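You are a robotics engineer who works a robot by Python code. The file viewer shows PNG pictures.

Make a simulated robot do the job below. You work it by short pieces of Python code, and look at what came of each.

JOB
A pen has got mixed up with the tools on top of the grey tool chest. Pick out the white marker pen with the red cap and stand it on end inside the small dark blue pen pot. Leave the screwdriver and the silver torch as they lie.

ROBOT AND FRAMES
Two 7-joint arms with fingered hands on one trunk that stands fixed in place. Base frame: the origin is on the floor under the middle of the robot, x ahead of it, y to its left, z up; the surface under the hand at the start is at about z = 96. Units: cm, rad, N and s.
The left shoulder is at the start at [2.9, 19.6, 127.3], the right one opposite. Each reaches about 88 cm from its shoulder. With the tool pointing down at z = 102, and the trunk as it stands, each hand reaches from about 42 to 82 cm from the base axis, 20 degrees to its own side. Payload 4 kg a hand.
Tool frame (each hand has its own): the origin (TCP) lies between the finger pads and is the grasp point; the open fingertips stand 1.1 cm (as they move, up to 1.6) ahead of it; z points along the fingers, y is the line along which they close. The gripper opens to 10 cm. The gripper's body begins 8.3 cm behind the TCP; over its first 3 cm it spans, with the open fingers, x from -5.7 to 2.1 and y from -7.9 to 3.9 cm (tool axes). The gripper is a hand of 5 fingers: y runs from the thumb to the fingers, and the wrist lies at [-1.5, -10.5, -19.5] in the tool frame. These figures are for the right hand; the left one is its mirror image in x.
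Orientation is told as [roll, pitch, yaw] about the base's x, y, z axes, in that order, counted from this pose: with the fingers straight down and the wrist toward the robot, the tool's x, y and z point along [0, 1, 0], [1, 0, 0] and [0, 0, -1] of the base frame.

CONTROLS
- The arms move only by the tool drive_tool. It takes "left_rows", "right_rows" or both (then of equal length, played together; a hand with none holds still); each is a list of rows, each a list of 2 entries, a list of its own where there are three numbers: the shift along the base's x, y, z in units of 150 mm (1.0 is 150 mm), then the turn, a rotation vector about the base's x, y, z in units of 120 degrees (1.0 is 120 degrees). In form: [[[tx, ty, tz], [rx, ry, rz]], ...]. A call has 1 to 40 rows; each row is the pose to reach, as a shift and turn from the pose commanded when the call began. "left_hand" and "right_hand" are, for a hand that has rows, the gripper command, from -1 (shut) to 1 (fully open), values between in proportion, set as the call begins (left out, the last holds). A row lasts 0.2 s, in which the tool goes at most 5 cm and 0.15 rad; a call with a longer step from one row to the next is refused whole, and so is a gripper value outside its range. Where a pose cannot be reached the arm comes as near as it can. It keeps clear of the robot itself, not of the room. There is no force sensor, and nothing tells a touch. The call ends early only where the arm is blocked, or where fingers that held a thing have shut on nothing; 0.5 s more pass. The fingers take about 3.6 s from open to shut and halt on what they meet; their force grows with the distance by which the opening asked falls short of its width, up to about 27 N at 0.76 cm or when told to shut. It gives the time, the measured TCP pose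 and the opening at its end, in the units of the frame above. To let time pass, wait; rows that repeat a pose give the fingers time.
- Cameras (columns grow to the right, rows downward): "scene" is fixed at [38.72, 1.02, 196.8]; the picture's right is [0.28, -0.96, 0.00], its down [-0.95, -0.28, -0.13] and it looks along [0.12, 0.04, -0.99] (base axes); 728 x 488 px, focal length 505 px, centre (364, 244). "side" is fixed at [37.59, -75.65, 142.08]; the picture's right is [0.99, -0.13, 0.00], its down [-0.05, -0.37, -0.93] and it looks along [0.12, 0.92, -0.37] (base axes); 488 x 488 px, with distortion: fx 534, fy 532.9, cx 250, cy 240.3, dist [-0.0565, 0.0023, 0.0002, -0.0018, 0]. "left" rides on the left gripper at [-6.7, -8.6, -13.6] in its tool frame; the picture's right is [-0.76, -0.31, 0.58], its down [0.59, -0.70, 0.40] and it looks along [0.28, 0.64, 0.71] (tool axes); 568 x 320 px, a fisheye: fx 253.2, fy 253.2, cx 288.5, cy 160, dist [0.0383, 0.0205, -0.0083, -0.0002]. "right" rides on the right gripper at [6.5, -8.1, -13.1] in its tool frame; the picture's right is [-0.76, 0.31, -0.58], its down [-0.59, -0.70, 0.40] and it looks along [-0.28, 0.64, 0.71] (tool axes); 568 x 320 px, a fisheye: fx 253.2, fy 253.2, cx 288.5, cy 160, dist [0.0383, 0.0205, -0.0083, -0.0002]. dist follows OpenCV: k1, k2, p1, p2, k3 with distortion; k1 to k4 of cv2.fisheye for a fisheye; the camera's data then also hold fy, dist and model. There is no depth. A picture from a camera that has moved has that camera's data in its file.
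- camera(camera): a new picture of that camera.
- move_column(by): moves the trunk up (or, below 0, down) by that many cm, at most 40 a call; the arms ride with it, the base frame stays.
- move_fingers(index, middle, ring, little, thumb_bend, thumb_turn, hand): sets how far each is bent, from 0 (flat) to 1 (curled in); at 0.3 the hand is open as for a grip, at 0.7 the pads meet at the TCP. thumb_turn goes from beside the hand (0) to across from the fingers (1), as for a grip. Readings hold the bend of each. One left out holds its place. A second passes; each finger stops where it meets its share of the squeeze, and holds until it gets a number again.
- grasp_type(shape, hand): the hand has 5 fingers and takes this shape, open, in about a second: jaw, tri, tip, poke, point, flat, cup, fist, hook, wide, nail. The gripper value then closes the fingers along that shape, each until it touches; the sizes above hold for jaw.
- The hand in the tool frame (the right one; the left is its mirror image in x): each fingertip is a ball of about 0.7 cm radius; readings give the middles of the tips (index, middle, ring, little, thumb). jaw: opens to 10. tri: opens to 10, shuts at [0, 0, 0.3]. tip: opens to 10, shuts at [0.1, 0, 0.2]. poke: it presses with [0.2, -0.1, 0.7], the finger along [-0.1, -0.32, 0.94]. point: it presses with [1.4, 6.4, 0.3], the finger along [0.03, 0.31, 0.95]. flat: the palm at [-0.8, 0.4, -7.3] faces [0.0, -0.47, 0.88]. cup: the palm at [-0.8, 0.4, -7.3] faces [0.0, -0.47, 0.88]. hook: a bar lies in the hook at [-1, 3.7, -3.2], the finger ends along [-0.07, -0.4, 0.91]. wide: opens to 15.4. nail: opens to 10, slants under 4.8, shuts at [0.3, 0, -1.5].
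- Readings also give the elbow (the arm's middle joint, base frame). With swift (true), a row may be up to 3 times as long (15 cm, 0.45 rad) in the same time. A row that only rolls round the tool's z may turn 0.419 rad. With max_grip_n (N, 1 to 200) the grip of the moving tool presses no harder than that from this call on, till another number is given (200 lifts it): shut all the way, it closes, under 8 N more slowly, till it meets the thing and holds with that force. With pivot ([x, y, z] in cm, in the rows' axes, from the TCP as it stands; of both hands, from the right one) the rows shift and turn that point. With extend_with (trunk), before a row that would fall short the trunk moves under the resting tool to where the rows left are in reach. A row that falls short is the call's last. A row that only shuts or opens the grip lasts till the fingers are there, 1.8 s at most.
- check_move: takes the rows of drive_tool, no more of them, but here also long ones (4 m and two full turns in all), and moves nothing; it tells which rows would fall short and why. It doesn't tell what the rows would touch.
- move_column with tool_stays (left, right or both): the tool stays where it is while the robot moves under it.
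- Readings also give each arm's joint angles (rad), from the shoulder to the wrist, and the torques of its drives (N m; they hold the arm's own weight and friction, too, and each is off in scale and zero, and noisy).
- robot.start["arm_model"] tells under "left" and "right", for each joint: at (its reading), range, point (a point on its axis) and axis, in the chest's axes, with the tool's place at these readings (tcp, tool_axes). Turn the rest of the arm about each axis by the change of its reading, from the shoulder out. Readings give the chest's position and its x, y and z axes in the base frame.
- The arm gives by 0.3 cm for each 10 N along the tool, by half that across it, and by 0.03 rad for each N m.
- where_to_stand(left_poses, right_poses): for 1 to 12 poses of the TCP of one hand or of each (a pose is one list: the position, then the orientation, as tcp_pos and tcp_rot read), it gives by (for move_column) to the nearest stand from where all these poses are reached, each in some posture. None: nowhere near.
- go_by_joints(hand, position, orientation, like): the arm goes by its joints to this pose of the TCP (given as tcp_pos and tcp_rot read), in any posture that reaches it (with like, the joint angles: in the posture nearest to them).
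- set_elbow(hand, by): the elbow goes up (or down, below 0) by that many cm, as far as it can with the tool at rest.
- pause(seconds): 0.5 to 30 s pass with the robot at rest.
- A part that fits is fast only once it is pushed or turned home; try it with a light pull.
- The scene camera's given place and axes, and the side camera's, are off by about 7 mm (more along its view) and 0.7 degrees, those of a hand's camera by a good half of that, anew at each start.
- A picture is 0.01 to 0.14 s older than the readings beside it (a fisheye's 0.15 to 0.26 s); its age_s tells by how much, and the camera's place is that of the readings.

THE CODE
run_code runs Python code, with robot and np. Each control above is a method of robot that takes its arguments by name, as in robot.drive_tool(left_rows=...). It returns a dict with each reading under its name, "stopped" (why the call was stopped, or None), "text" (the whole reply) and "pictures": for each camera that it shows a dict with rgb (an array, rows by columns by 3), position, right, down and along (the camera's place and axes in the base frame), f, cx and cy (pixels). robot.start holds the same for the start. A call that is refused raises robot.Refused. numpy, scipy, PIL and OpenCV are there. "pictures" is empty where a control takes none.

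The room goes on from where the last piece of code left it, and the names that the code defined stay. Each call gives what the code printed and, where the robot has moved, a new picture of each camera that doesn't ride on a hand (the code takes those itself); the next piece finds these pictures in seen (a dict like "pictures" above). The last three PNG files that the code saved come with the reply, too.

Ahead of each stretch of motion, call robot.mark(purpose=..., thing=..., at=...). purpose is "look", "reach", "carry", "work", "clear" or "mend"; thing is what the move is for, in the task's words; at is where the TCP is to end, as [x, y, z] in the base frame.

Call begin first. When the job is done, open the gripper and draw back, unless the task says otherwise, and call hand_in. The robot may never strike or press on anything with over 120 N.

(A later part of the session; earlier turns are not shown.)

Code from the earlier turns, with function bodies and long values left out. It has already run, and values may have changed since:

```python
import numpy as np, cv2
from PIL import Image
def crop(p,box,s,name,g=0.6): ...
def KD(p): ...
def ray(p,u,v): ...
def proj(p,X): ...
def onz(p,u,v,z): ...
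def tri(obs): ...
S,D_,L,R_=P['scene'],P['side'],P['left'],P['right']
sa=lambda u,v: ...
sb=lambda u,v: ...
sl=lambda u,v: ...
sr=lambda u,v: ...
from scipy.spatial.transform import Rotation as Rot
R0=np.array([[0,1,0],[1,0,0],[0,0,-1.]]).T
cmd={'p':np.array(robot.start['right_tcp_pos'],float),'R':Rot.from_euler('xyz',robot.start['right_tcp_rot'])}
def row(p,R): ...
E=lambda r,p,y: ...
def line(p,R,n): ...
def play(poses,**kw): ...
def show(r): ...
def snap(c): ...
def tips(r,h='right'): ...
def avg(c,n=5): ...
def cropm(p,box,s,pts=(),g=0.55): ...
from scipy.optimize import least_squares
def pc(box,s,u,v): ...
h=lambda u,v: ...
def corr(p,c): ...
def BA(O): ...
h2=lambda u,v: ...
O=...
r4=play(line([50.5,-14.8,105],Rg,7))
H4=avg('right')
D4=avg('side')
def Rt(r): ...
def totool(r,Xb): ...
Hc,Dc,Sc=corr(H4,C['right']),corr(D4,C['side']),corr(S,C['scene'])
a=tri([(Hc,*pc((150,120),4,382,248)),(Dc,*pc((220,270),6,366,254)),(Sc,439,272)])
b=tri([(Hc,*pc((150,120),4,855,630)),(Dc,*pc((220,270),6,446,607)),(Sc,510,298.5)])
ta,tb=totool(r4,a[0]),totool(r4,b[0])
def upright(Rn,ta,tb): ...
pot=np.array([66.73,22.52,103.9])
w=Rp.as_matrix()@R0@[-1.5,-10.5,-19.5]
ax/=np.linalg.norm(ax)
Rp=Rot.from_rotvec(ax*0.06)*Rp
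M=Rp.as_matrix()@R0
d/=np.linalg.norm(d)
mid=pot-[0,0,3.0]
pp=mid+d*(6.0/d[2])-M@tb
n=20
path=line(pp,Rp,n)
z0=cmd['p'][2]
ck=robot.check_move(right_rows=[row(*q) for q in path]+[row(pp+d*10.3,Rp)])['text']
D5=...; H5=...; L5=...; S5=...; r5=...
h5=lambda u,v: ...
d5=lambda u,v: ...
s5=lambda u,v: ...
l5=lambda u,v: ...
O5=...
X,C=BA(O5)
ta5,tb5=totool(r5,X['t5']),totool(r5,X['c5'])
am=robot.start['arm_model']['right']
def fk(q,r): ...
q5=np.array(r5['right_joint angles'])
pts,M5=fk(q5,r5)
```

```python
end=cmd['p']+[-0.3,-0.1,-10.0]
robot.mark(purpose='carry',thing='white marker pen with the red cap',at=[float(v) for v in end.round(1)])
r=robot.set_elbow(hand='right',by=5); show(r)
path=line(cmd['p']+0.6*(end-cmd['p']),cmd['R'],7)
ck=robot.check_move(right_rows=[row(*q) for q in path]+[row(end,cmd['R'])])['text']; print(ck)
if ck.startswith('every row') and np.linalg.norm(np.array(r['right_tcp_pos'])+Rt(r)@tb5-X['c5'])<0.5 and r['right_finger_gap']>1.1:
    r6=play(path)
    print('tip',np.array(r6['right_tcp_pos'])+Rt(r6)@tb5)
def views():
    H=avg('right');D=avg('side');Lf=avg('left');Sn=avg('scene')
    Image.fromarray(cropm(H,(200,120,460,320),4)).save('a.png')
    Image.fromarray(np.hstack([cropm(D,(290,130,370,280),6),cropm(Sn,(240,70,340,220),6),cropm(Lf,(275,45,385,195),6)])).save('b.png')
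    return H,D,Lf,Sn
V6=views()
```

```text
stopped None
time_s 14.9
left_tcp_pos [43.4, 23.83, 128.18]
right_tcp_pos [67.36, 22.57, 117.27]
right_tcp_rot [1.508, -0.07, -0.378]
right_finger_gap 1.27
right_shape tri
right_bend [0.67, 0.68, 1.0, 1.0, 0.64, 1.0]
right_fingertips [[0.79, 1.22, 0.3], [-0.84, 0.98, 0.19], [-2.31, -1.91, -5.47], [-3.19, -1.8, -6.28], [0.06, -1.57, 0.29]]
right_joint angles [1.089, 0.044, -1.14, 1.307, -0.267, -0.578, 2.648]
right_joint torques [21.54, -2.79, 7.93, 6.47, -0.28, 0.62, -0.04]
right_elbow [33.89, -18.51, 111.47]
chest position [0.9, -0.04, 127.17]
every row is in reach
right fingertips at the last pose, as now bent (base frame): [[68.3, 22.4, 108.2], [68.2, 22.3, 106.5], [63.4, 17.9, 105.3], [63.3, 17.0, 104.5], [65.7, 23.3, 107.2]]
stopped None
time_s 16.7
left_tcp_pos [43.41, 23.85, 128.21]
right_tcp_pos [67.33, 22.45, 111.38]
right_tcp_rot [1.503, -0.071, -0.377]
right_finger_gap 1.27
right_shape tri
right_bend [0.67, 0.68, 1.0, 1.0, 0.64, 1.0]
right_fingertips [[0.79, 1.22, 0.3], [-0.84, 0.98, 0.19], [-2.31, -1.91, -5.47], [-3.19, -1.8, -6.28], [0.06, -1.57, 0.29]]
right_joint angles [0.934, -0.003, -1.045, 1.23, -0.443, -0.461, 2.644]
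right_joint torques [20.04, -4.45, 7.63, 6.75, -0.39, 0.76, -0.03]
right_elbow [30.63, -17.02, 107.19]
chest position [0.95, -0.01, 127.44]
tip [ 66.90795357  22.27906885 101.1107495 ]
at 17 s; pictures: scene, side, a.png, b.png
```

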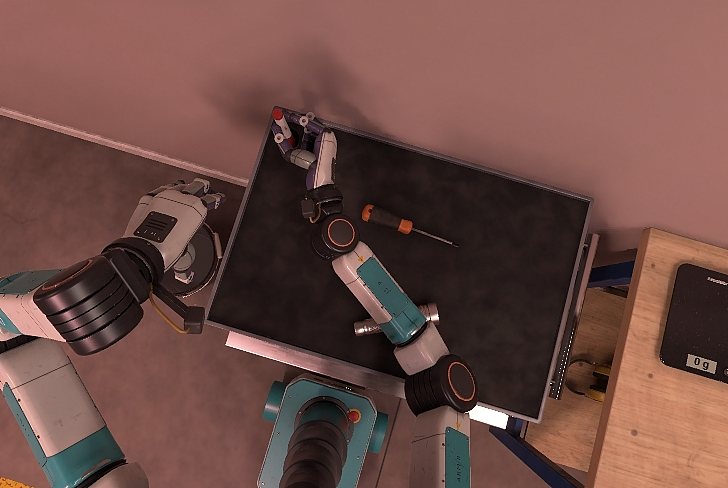

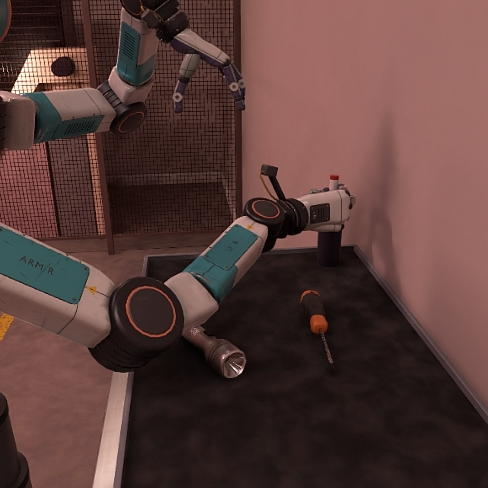

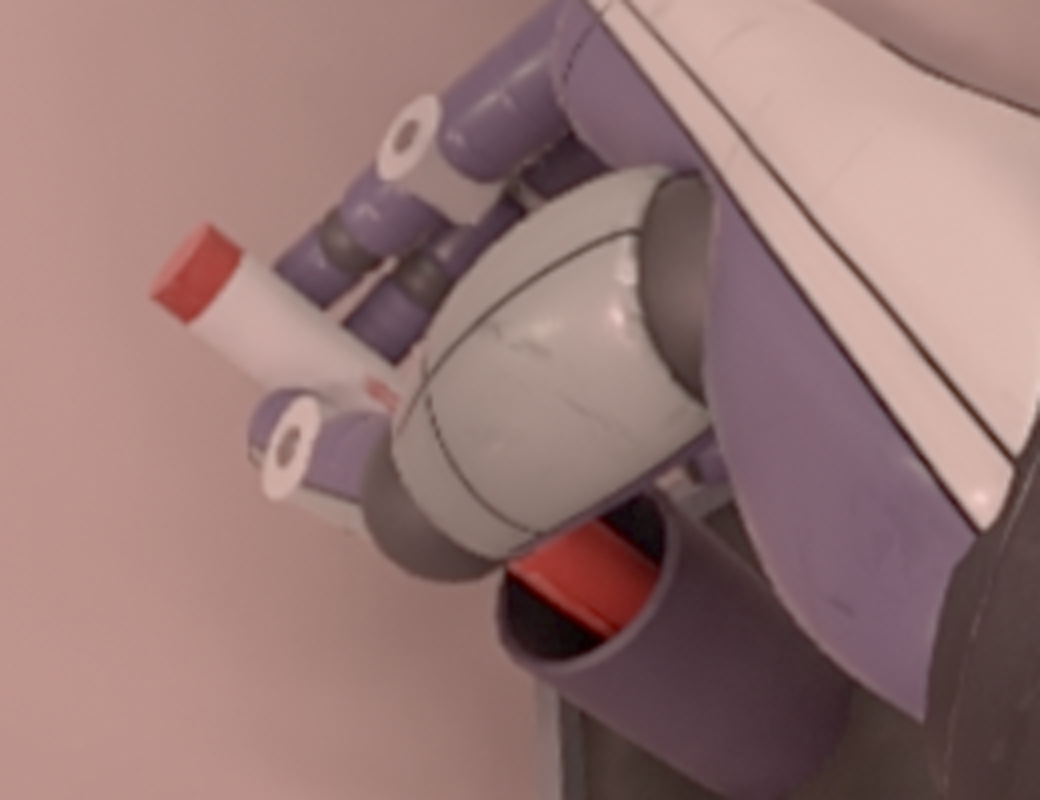

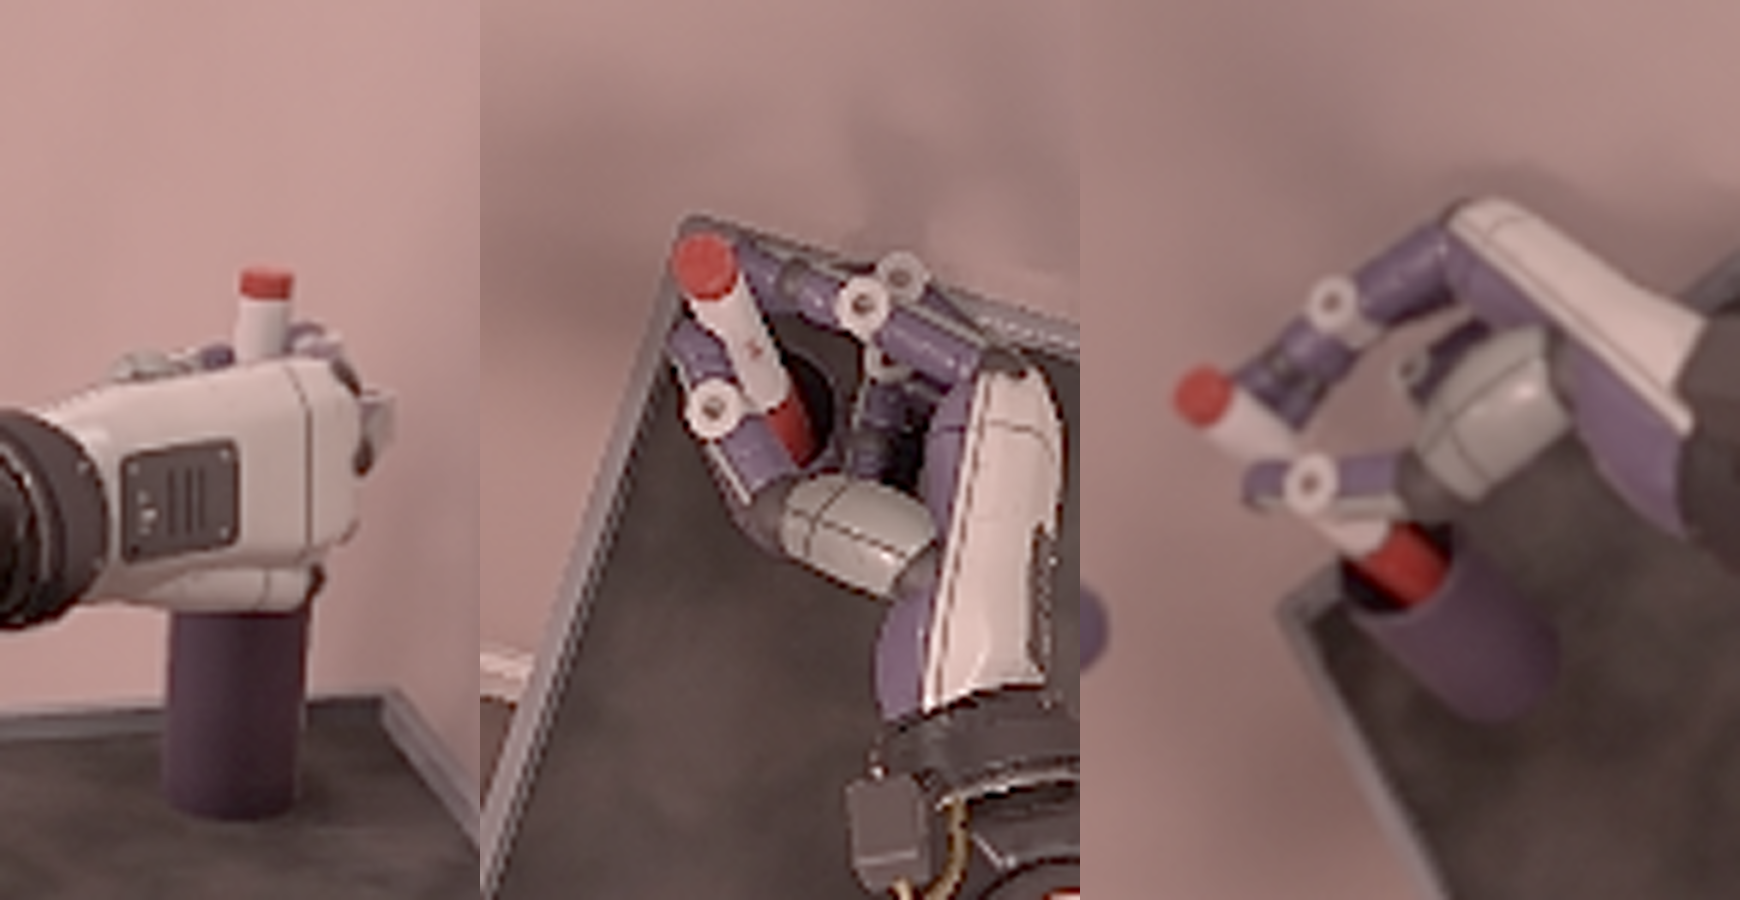

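```python
Mm=Rt(r6); w=Mm@[-1.5,-10.5,-19.5]; ax=np.cross(w,[0,0,1.]); ax/=np.linalg.norm(ax)
dR=Rot.from_rotvec(ax*0.07); M=dR.as_matrix()@Mm
d=M@(tb5-ta5); d/=np.linalg.norm(d)
mid=np.array([66.72,22.48,100.3]); tip=mid+d*((96.9-100.3)/d[2])
tcp=tip-M@tb5
print('tip',tip,'at rim',mid+d*(3.64/d[2]),'tcp',tcp,'lean',np.degrees(np.arccos(-d[2])))
end=cmd['p']+tcp-r6['right_tcp_pos']
path=line(end,dR*cmd['R'],7)
ck=robot.check_move(right_rows=[row(*q) for q in path])['text']; print(ck)
if ck.startswith('every row'):
    robot.mark(purpose='carry',thing='white marker pen with the red cap',at=[float(v) for v in tcp.round(1)])
    r7=play(path); print('tip',np.array(r7['right_tcp_pos'])+Rt(r7)@tb5)
    V7=views()
```

```text
tip [66.39861979 22.10074958 96.9       ] at rim [ 67.06406587  22.88602104 103.94      ] tcp [ 67.36800237  22.73514687 107.11384766] lean 8.318172804595859
every row is in reach
right fingertips at the last pose, as now bent (base frame): [[68.5, 22.8, 107.9], [68.3, 22.6, 106.2], [63.4, 18.1, 105.4], [63.3, 17.2, 104.6], [65.9, 23.7, 107.0]]
stopped None
time_s 18.4
left_tcp_pos [43.37, 23.86, 128.17]
right_tcp_pos [67.25, 22.83, 107.0]
right_tcp_rot [1.443, -0.04, -0.372]
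right_finger_gap 1.24
right_shape tri
right_bend [0.67, 0.68, 1.0, 1.0, 0.64, 1.0]
right_fingertips [[0.79, 1.22, 0.3], [-0.84, 0.98, 0.19], [-2.31, -1.91, -5.47], [-3.19, -1.8, -6.28], [0.06, -1.57, 0.29]]
right_joint angles [0.918, -0.016, -1.079, 1.168, -0.431, -0.45, 2.644]
right_joint torques [21.19, -3.76, 7.18, 7.39, -0.3, 0.64, -0.09]
right_elbow [30.35, -16.43, 106.71]
chest position [0.89, 0.05, 127.36]
tip [66.30850232 22.20274926 96.78310296]
at 18 s; pictures: scene, side, a.png, b.png
```

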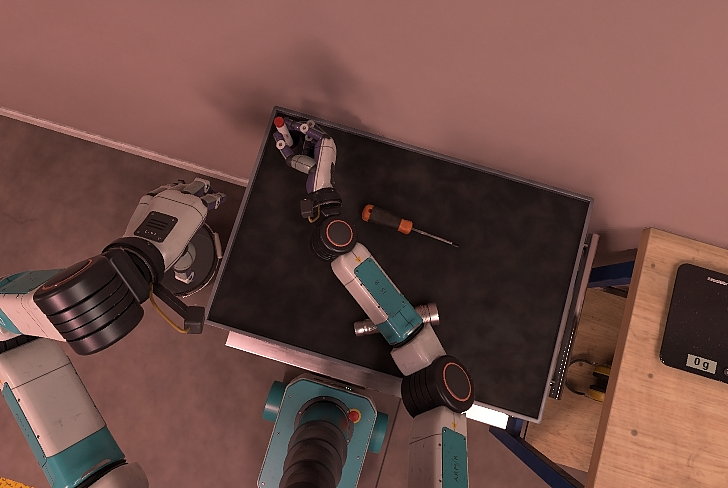

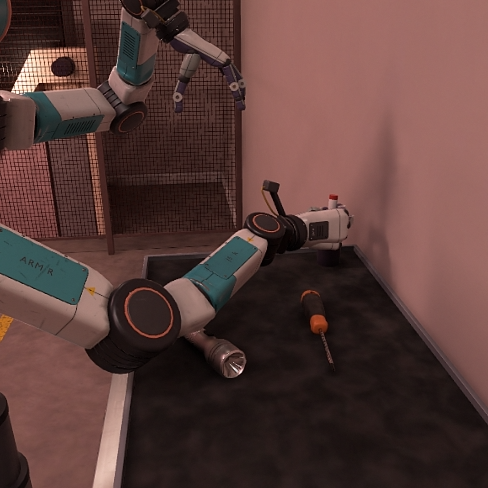

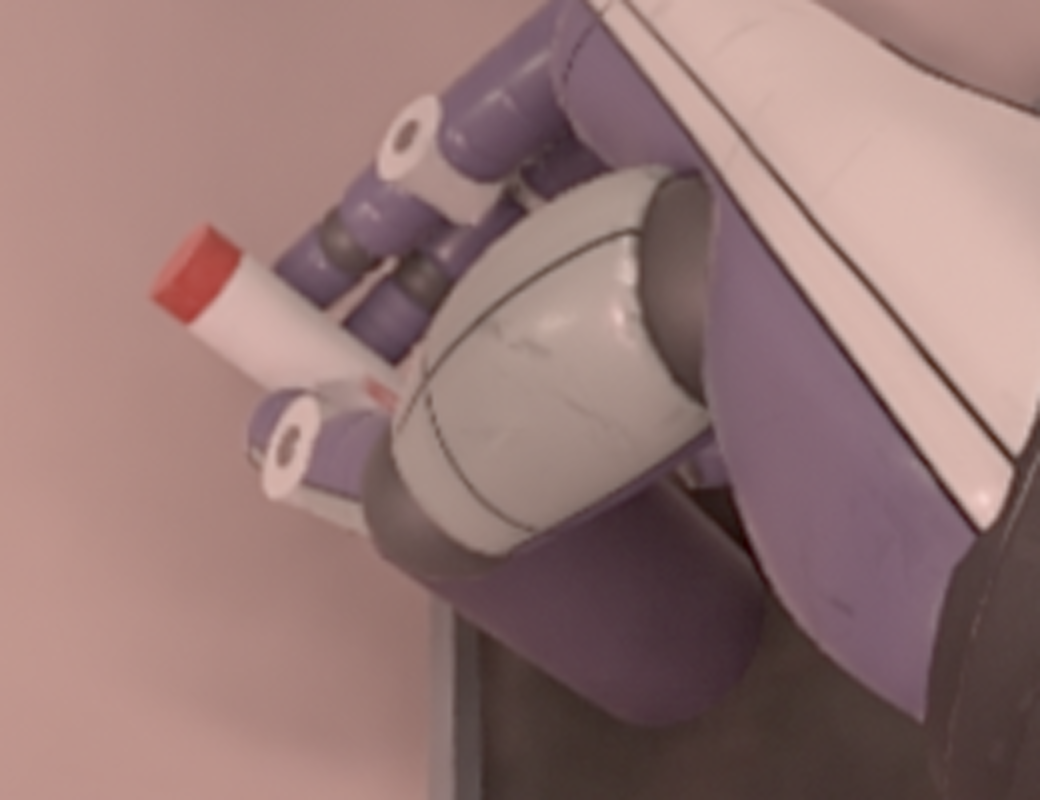

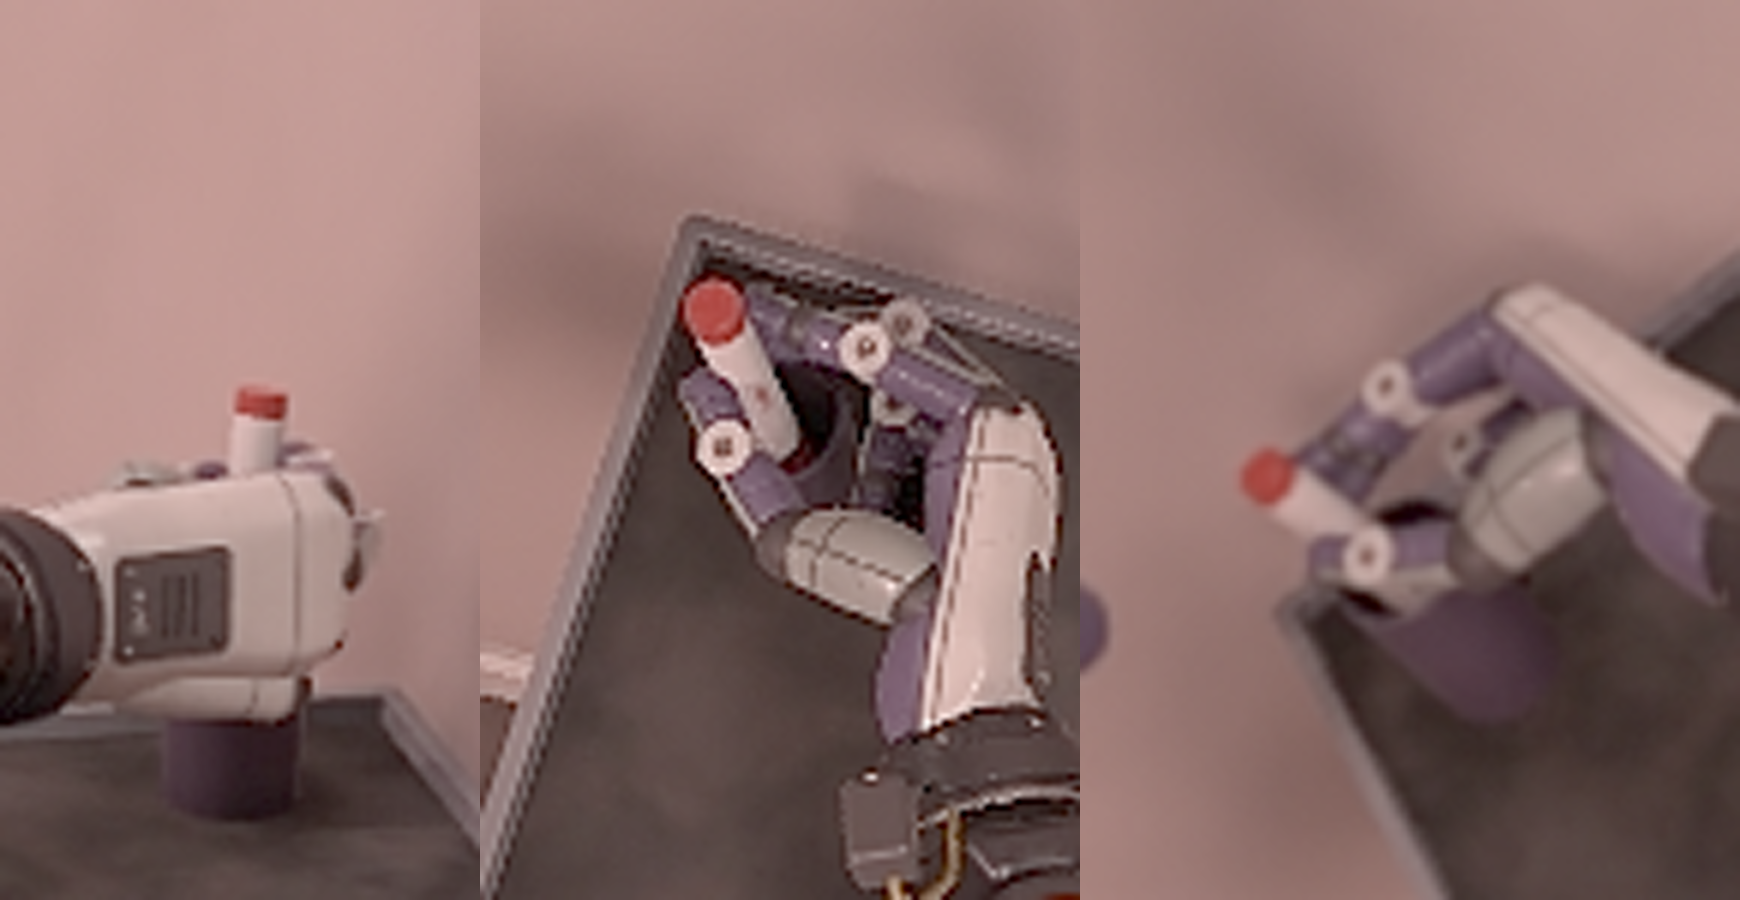

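```python
robot.mark(purpose='clear',thing='white marker pen with the red cap',at=[67.3,22.8,107.0])
r8=play([(cmd['p'].copy(),cmd['R'])],right_hand=0.15)
V8=views()
```

```text
stopped None
time_s 20.3
left_tcp_pos [43.39, 23.86, 128.19]
right_tcp_pos [67.26, 22.83, 107.04]
right_tcp_rot [1.443, -0.04, -0.372]
right_finger_gap 5.85
right_shape tri
right_bend [0.47, 0.47, 0.93, 0.96, 0.46, 1.0]
right_fingertips [[0.77, 3.65, 0.39], [-0.88, 3.57, 0.46], [-2.45, -1.6, -4.18], [-3.33, -1.48, -5.04], [-0.08, -3.69, 0.28]]
right_joint angles [0.918, -0.014, -1.08, 1.168, -0.429, -0.45, 2.642]
right_joint torques [20.22, -4.53, 7.6, 7.13, -0.37, 0.66, -0.07]
right_elbow [30.35, -16.43, 106.71]
chest position [0.9, 0.05, 127.36]
at 22 s; pictures: scene, side, a.png, b.png
```

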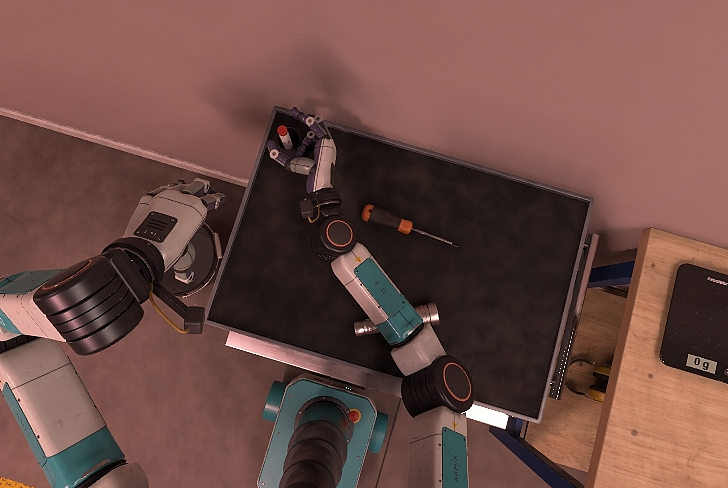

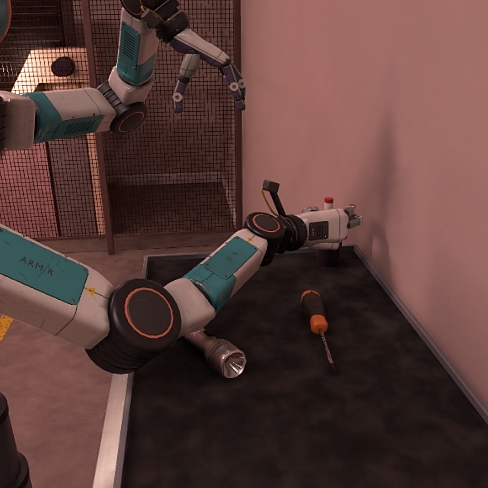

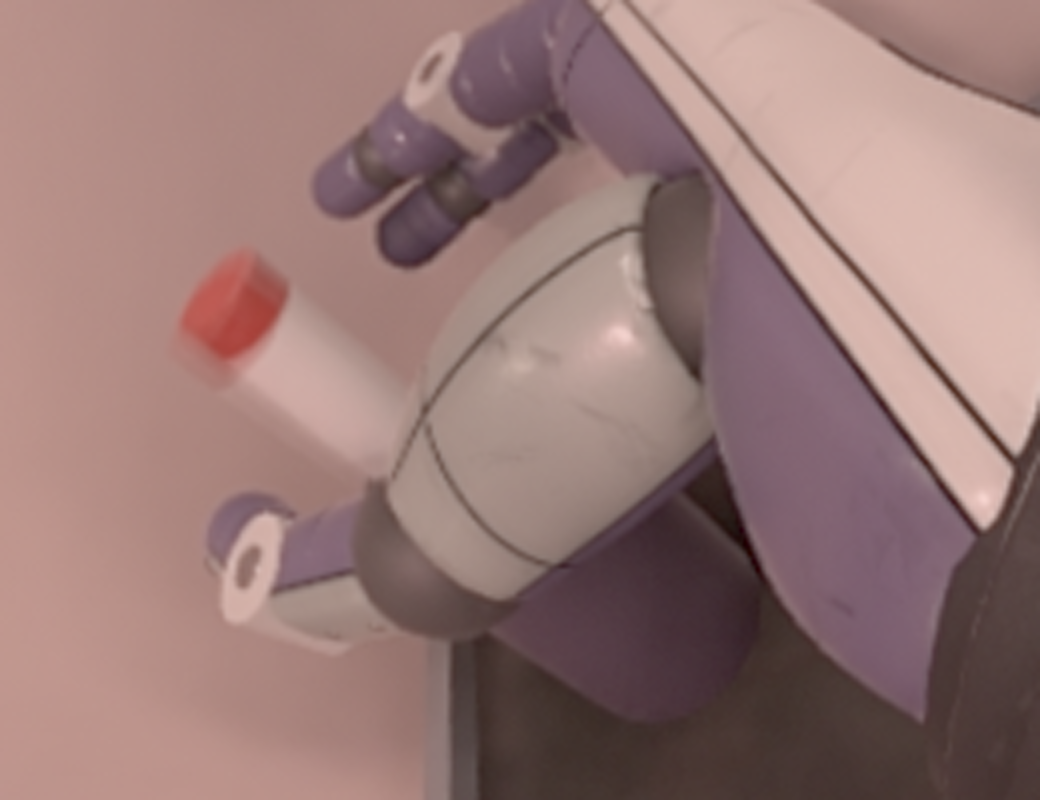

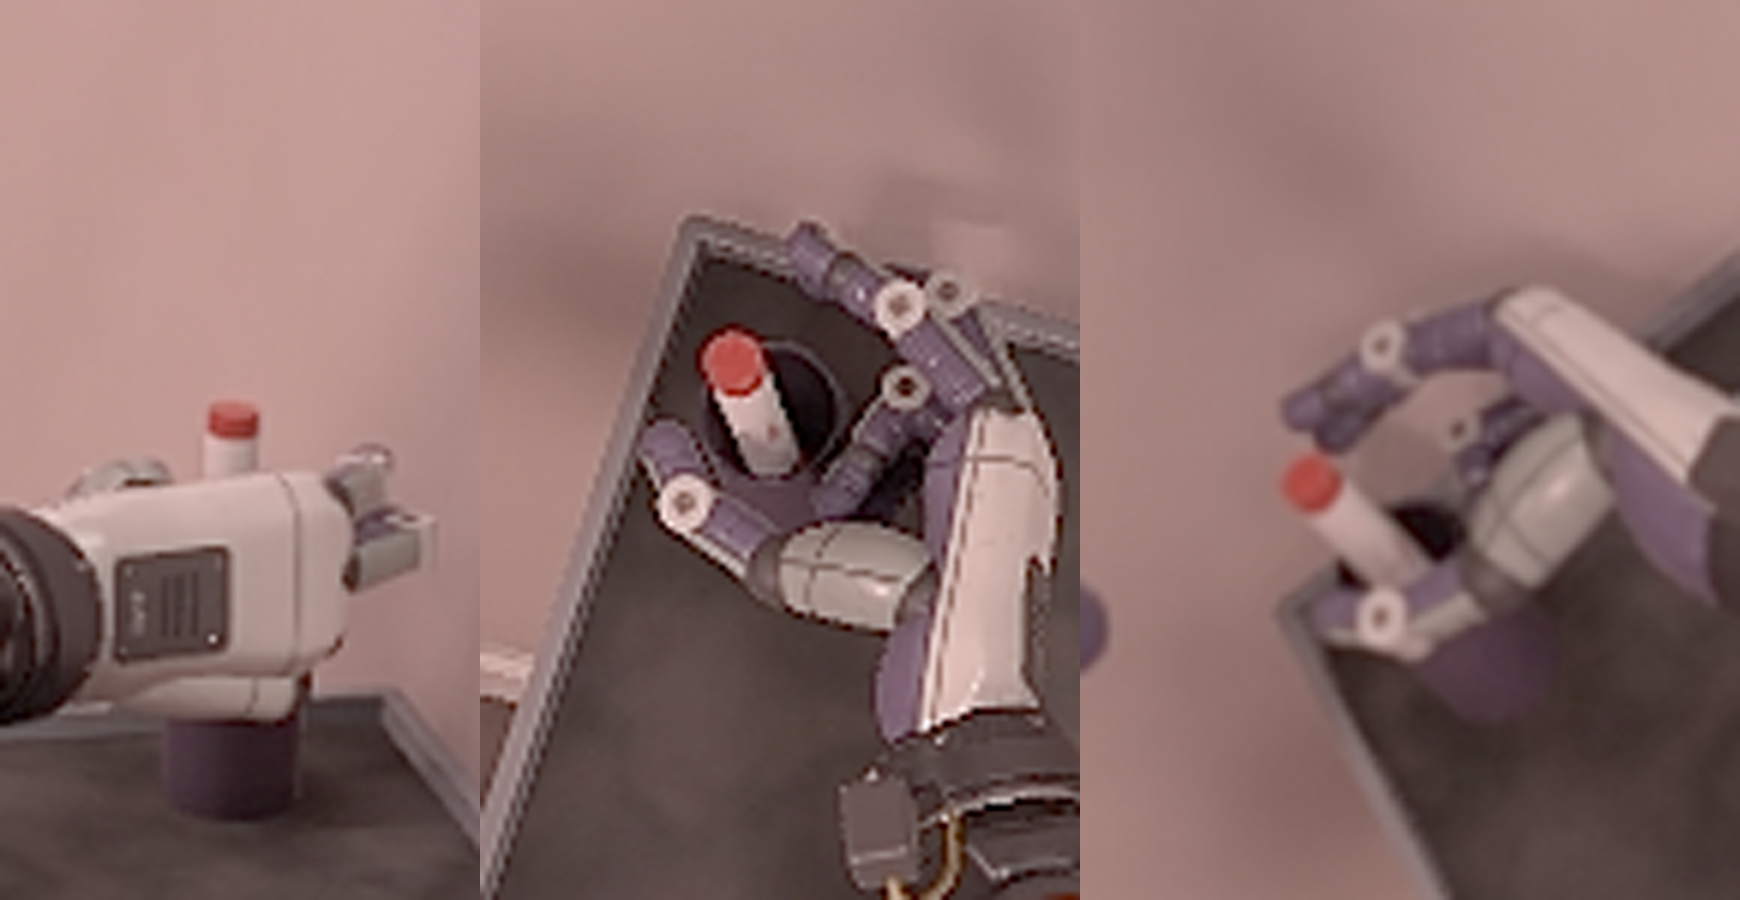

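```python
end=cmd['p']+[-3,-8,12]
path=line(end,Rot.from_rotvec(ax*0.25)*cmd['R'],10)
ck=robot.check_move(right_rows=[row(*q) for q in path])['text']; print(ck)
if ck.startswith('every row'):
    robot.mark(purpose='clear',thing='white marker pen with the red cap',at=[float(v) for v in end.round(1)])
    r9=play(path,right_hand=1)
    V9=views()
    Image.fromarray(np.hstack([cropm(S,(260,100,480,350),3),cropm(V9[3],(260,100,480,350),3)])).save('c.png')
```

```text
every row is in reach
right fingertips at the last pose, as now bent (base frame): [[67.9, 14.1, 119.4], [67.5, 13.6, 117.8], [61.0, 11.1, 118.4], [60.5, 10.1, 117.8], [60.9, 16.4, 119.2]]
stopped None
time_s 24.6
left_tcp_pos [43.39, 23.85, 128.18]
right_tcp_pos [64.49, 14.89, 119.19]
right_tcp_rot [1.227, 0.085, -0.379]
right_finger_gap 9.98
right_shape tri
right_bend [0.3, 0.3, 0.93, 0.96, 0.28, 0.98]
right_fingertips [[0.85, 5.55, -0.07], [-0.93, 5.62, 0.42], [-2.45, -1.6, -4.18], [-3.32, -1.56, -5.01], [-0.04, -5.79, 0.36]]
right_joint angles [1.281, 0.304, -1.215, 1.634, 0.387, -0.906, 2.337]
right_joint torques [21.62, -0.54, 9.86, 3.53, -0.53, 0.85, -0.1]
right_elbow [35.02, -27.53, 118.0]
chest position [0.91, 0.04, 127.35]
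at 25 s; pictures: scene, side, a.png, b.png, c.png
```

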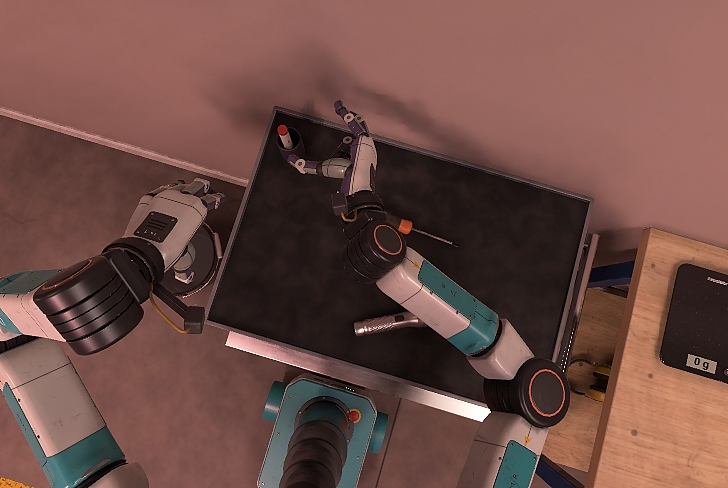

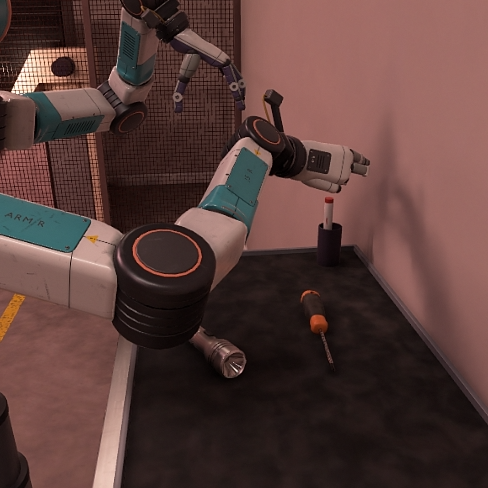

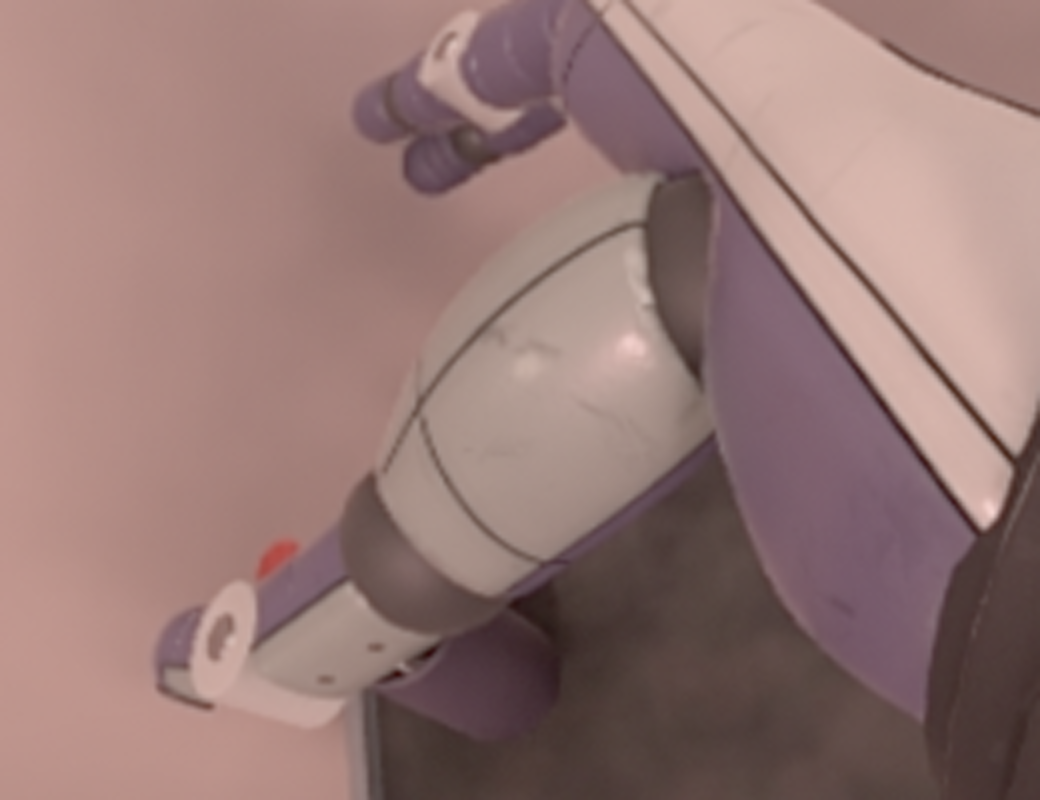

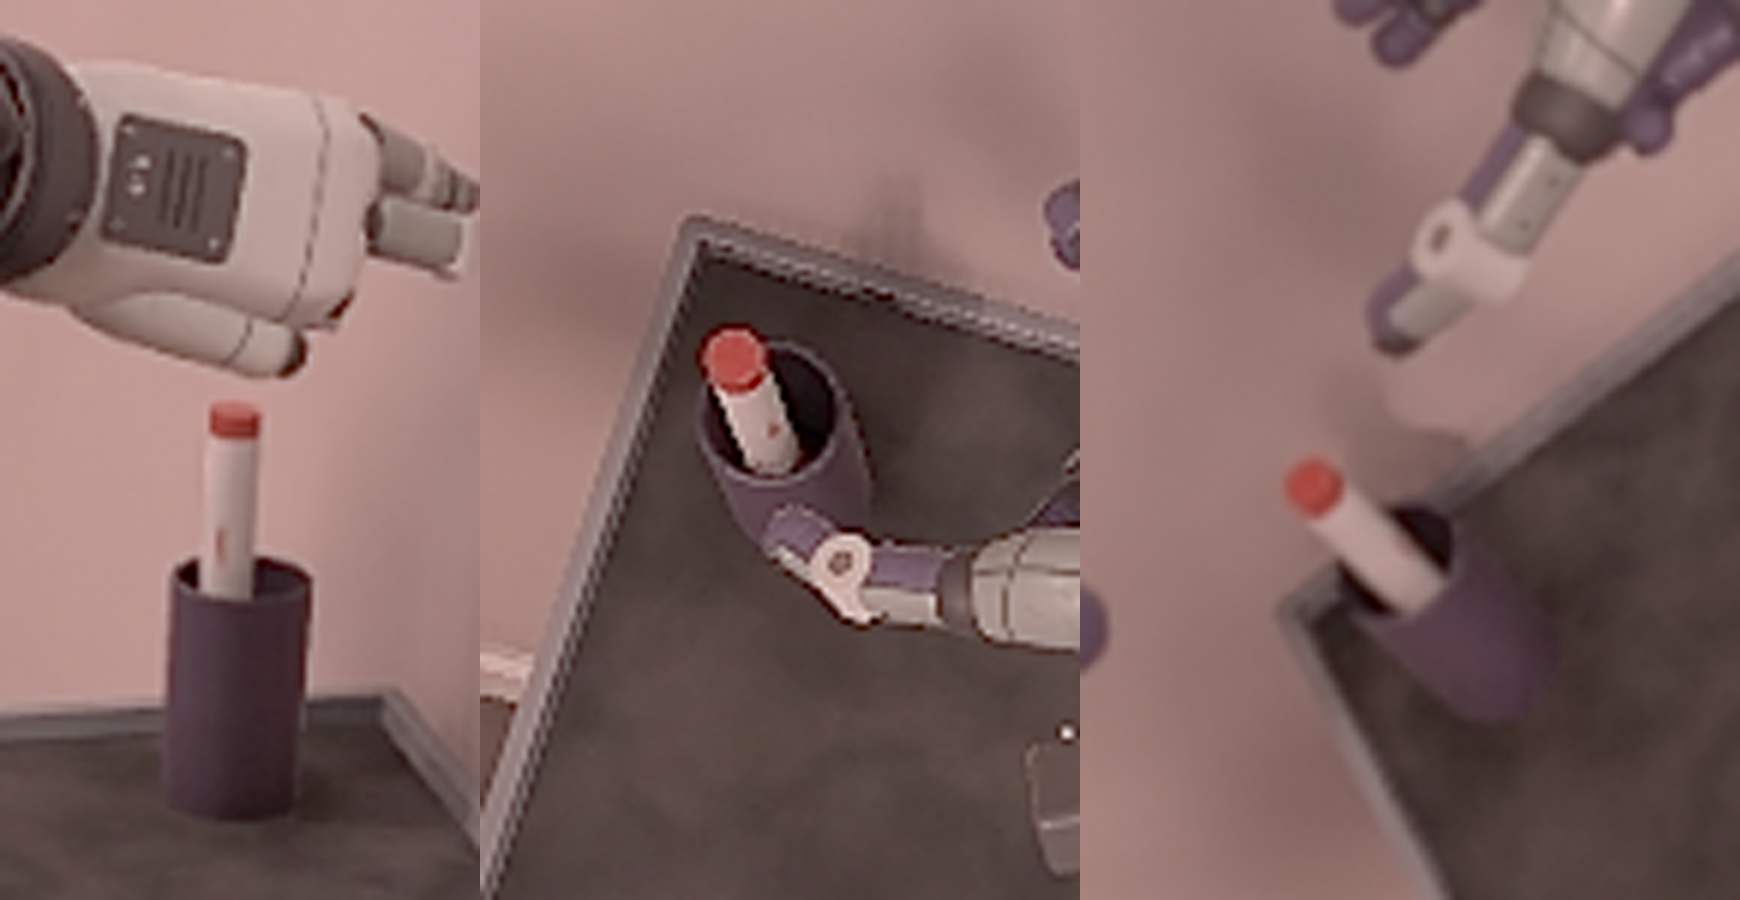

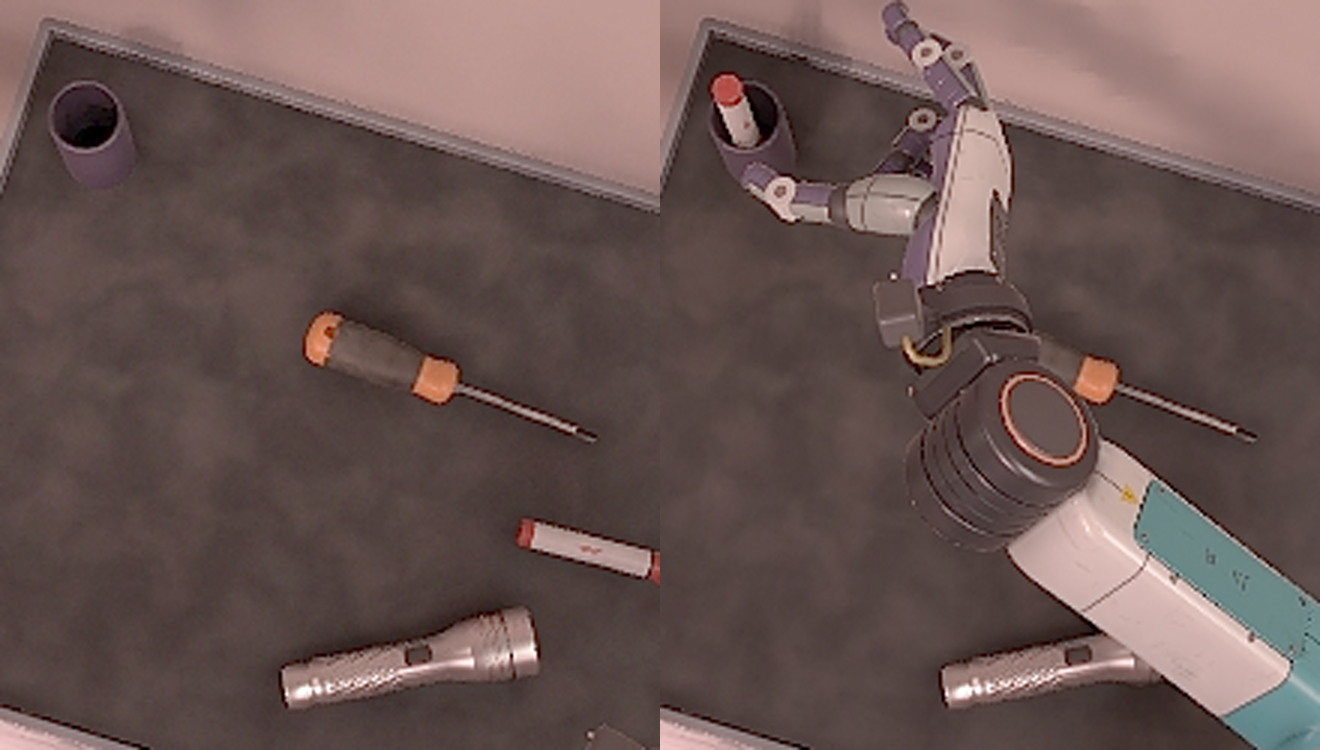

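Request:
hand_in()

```text
Handed in.
```

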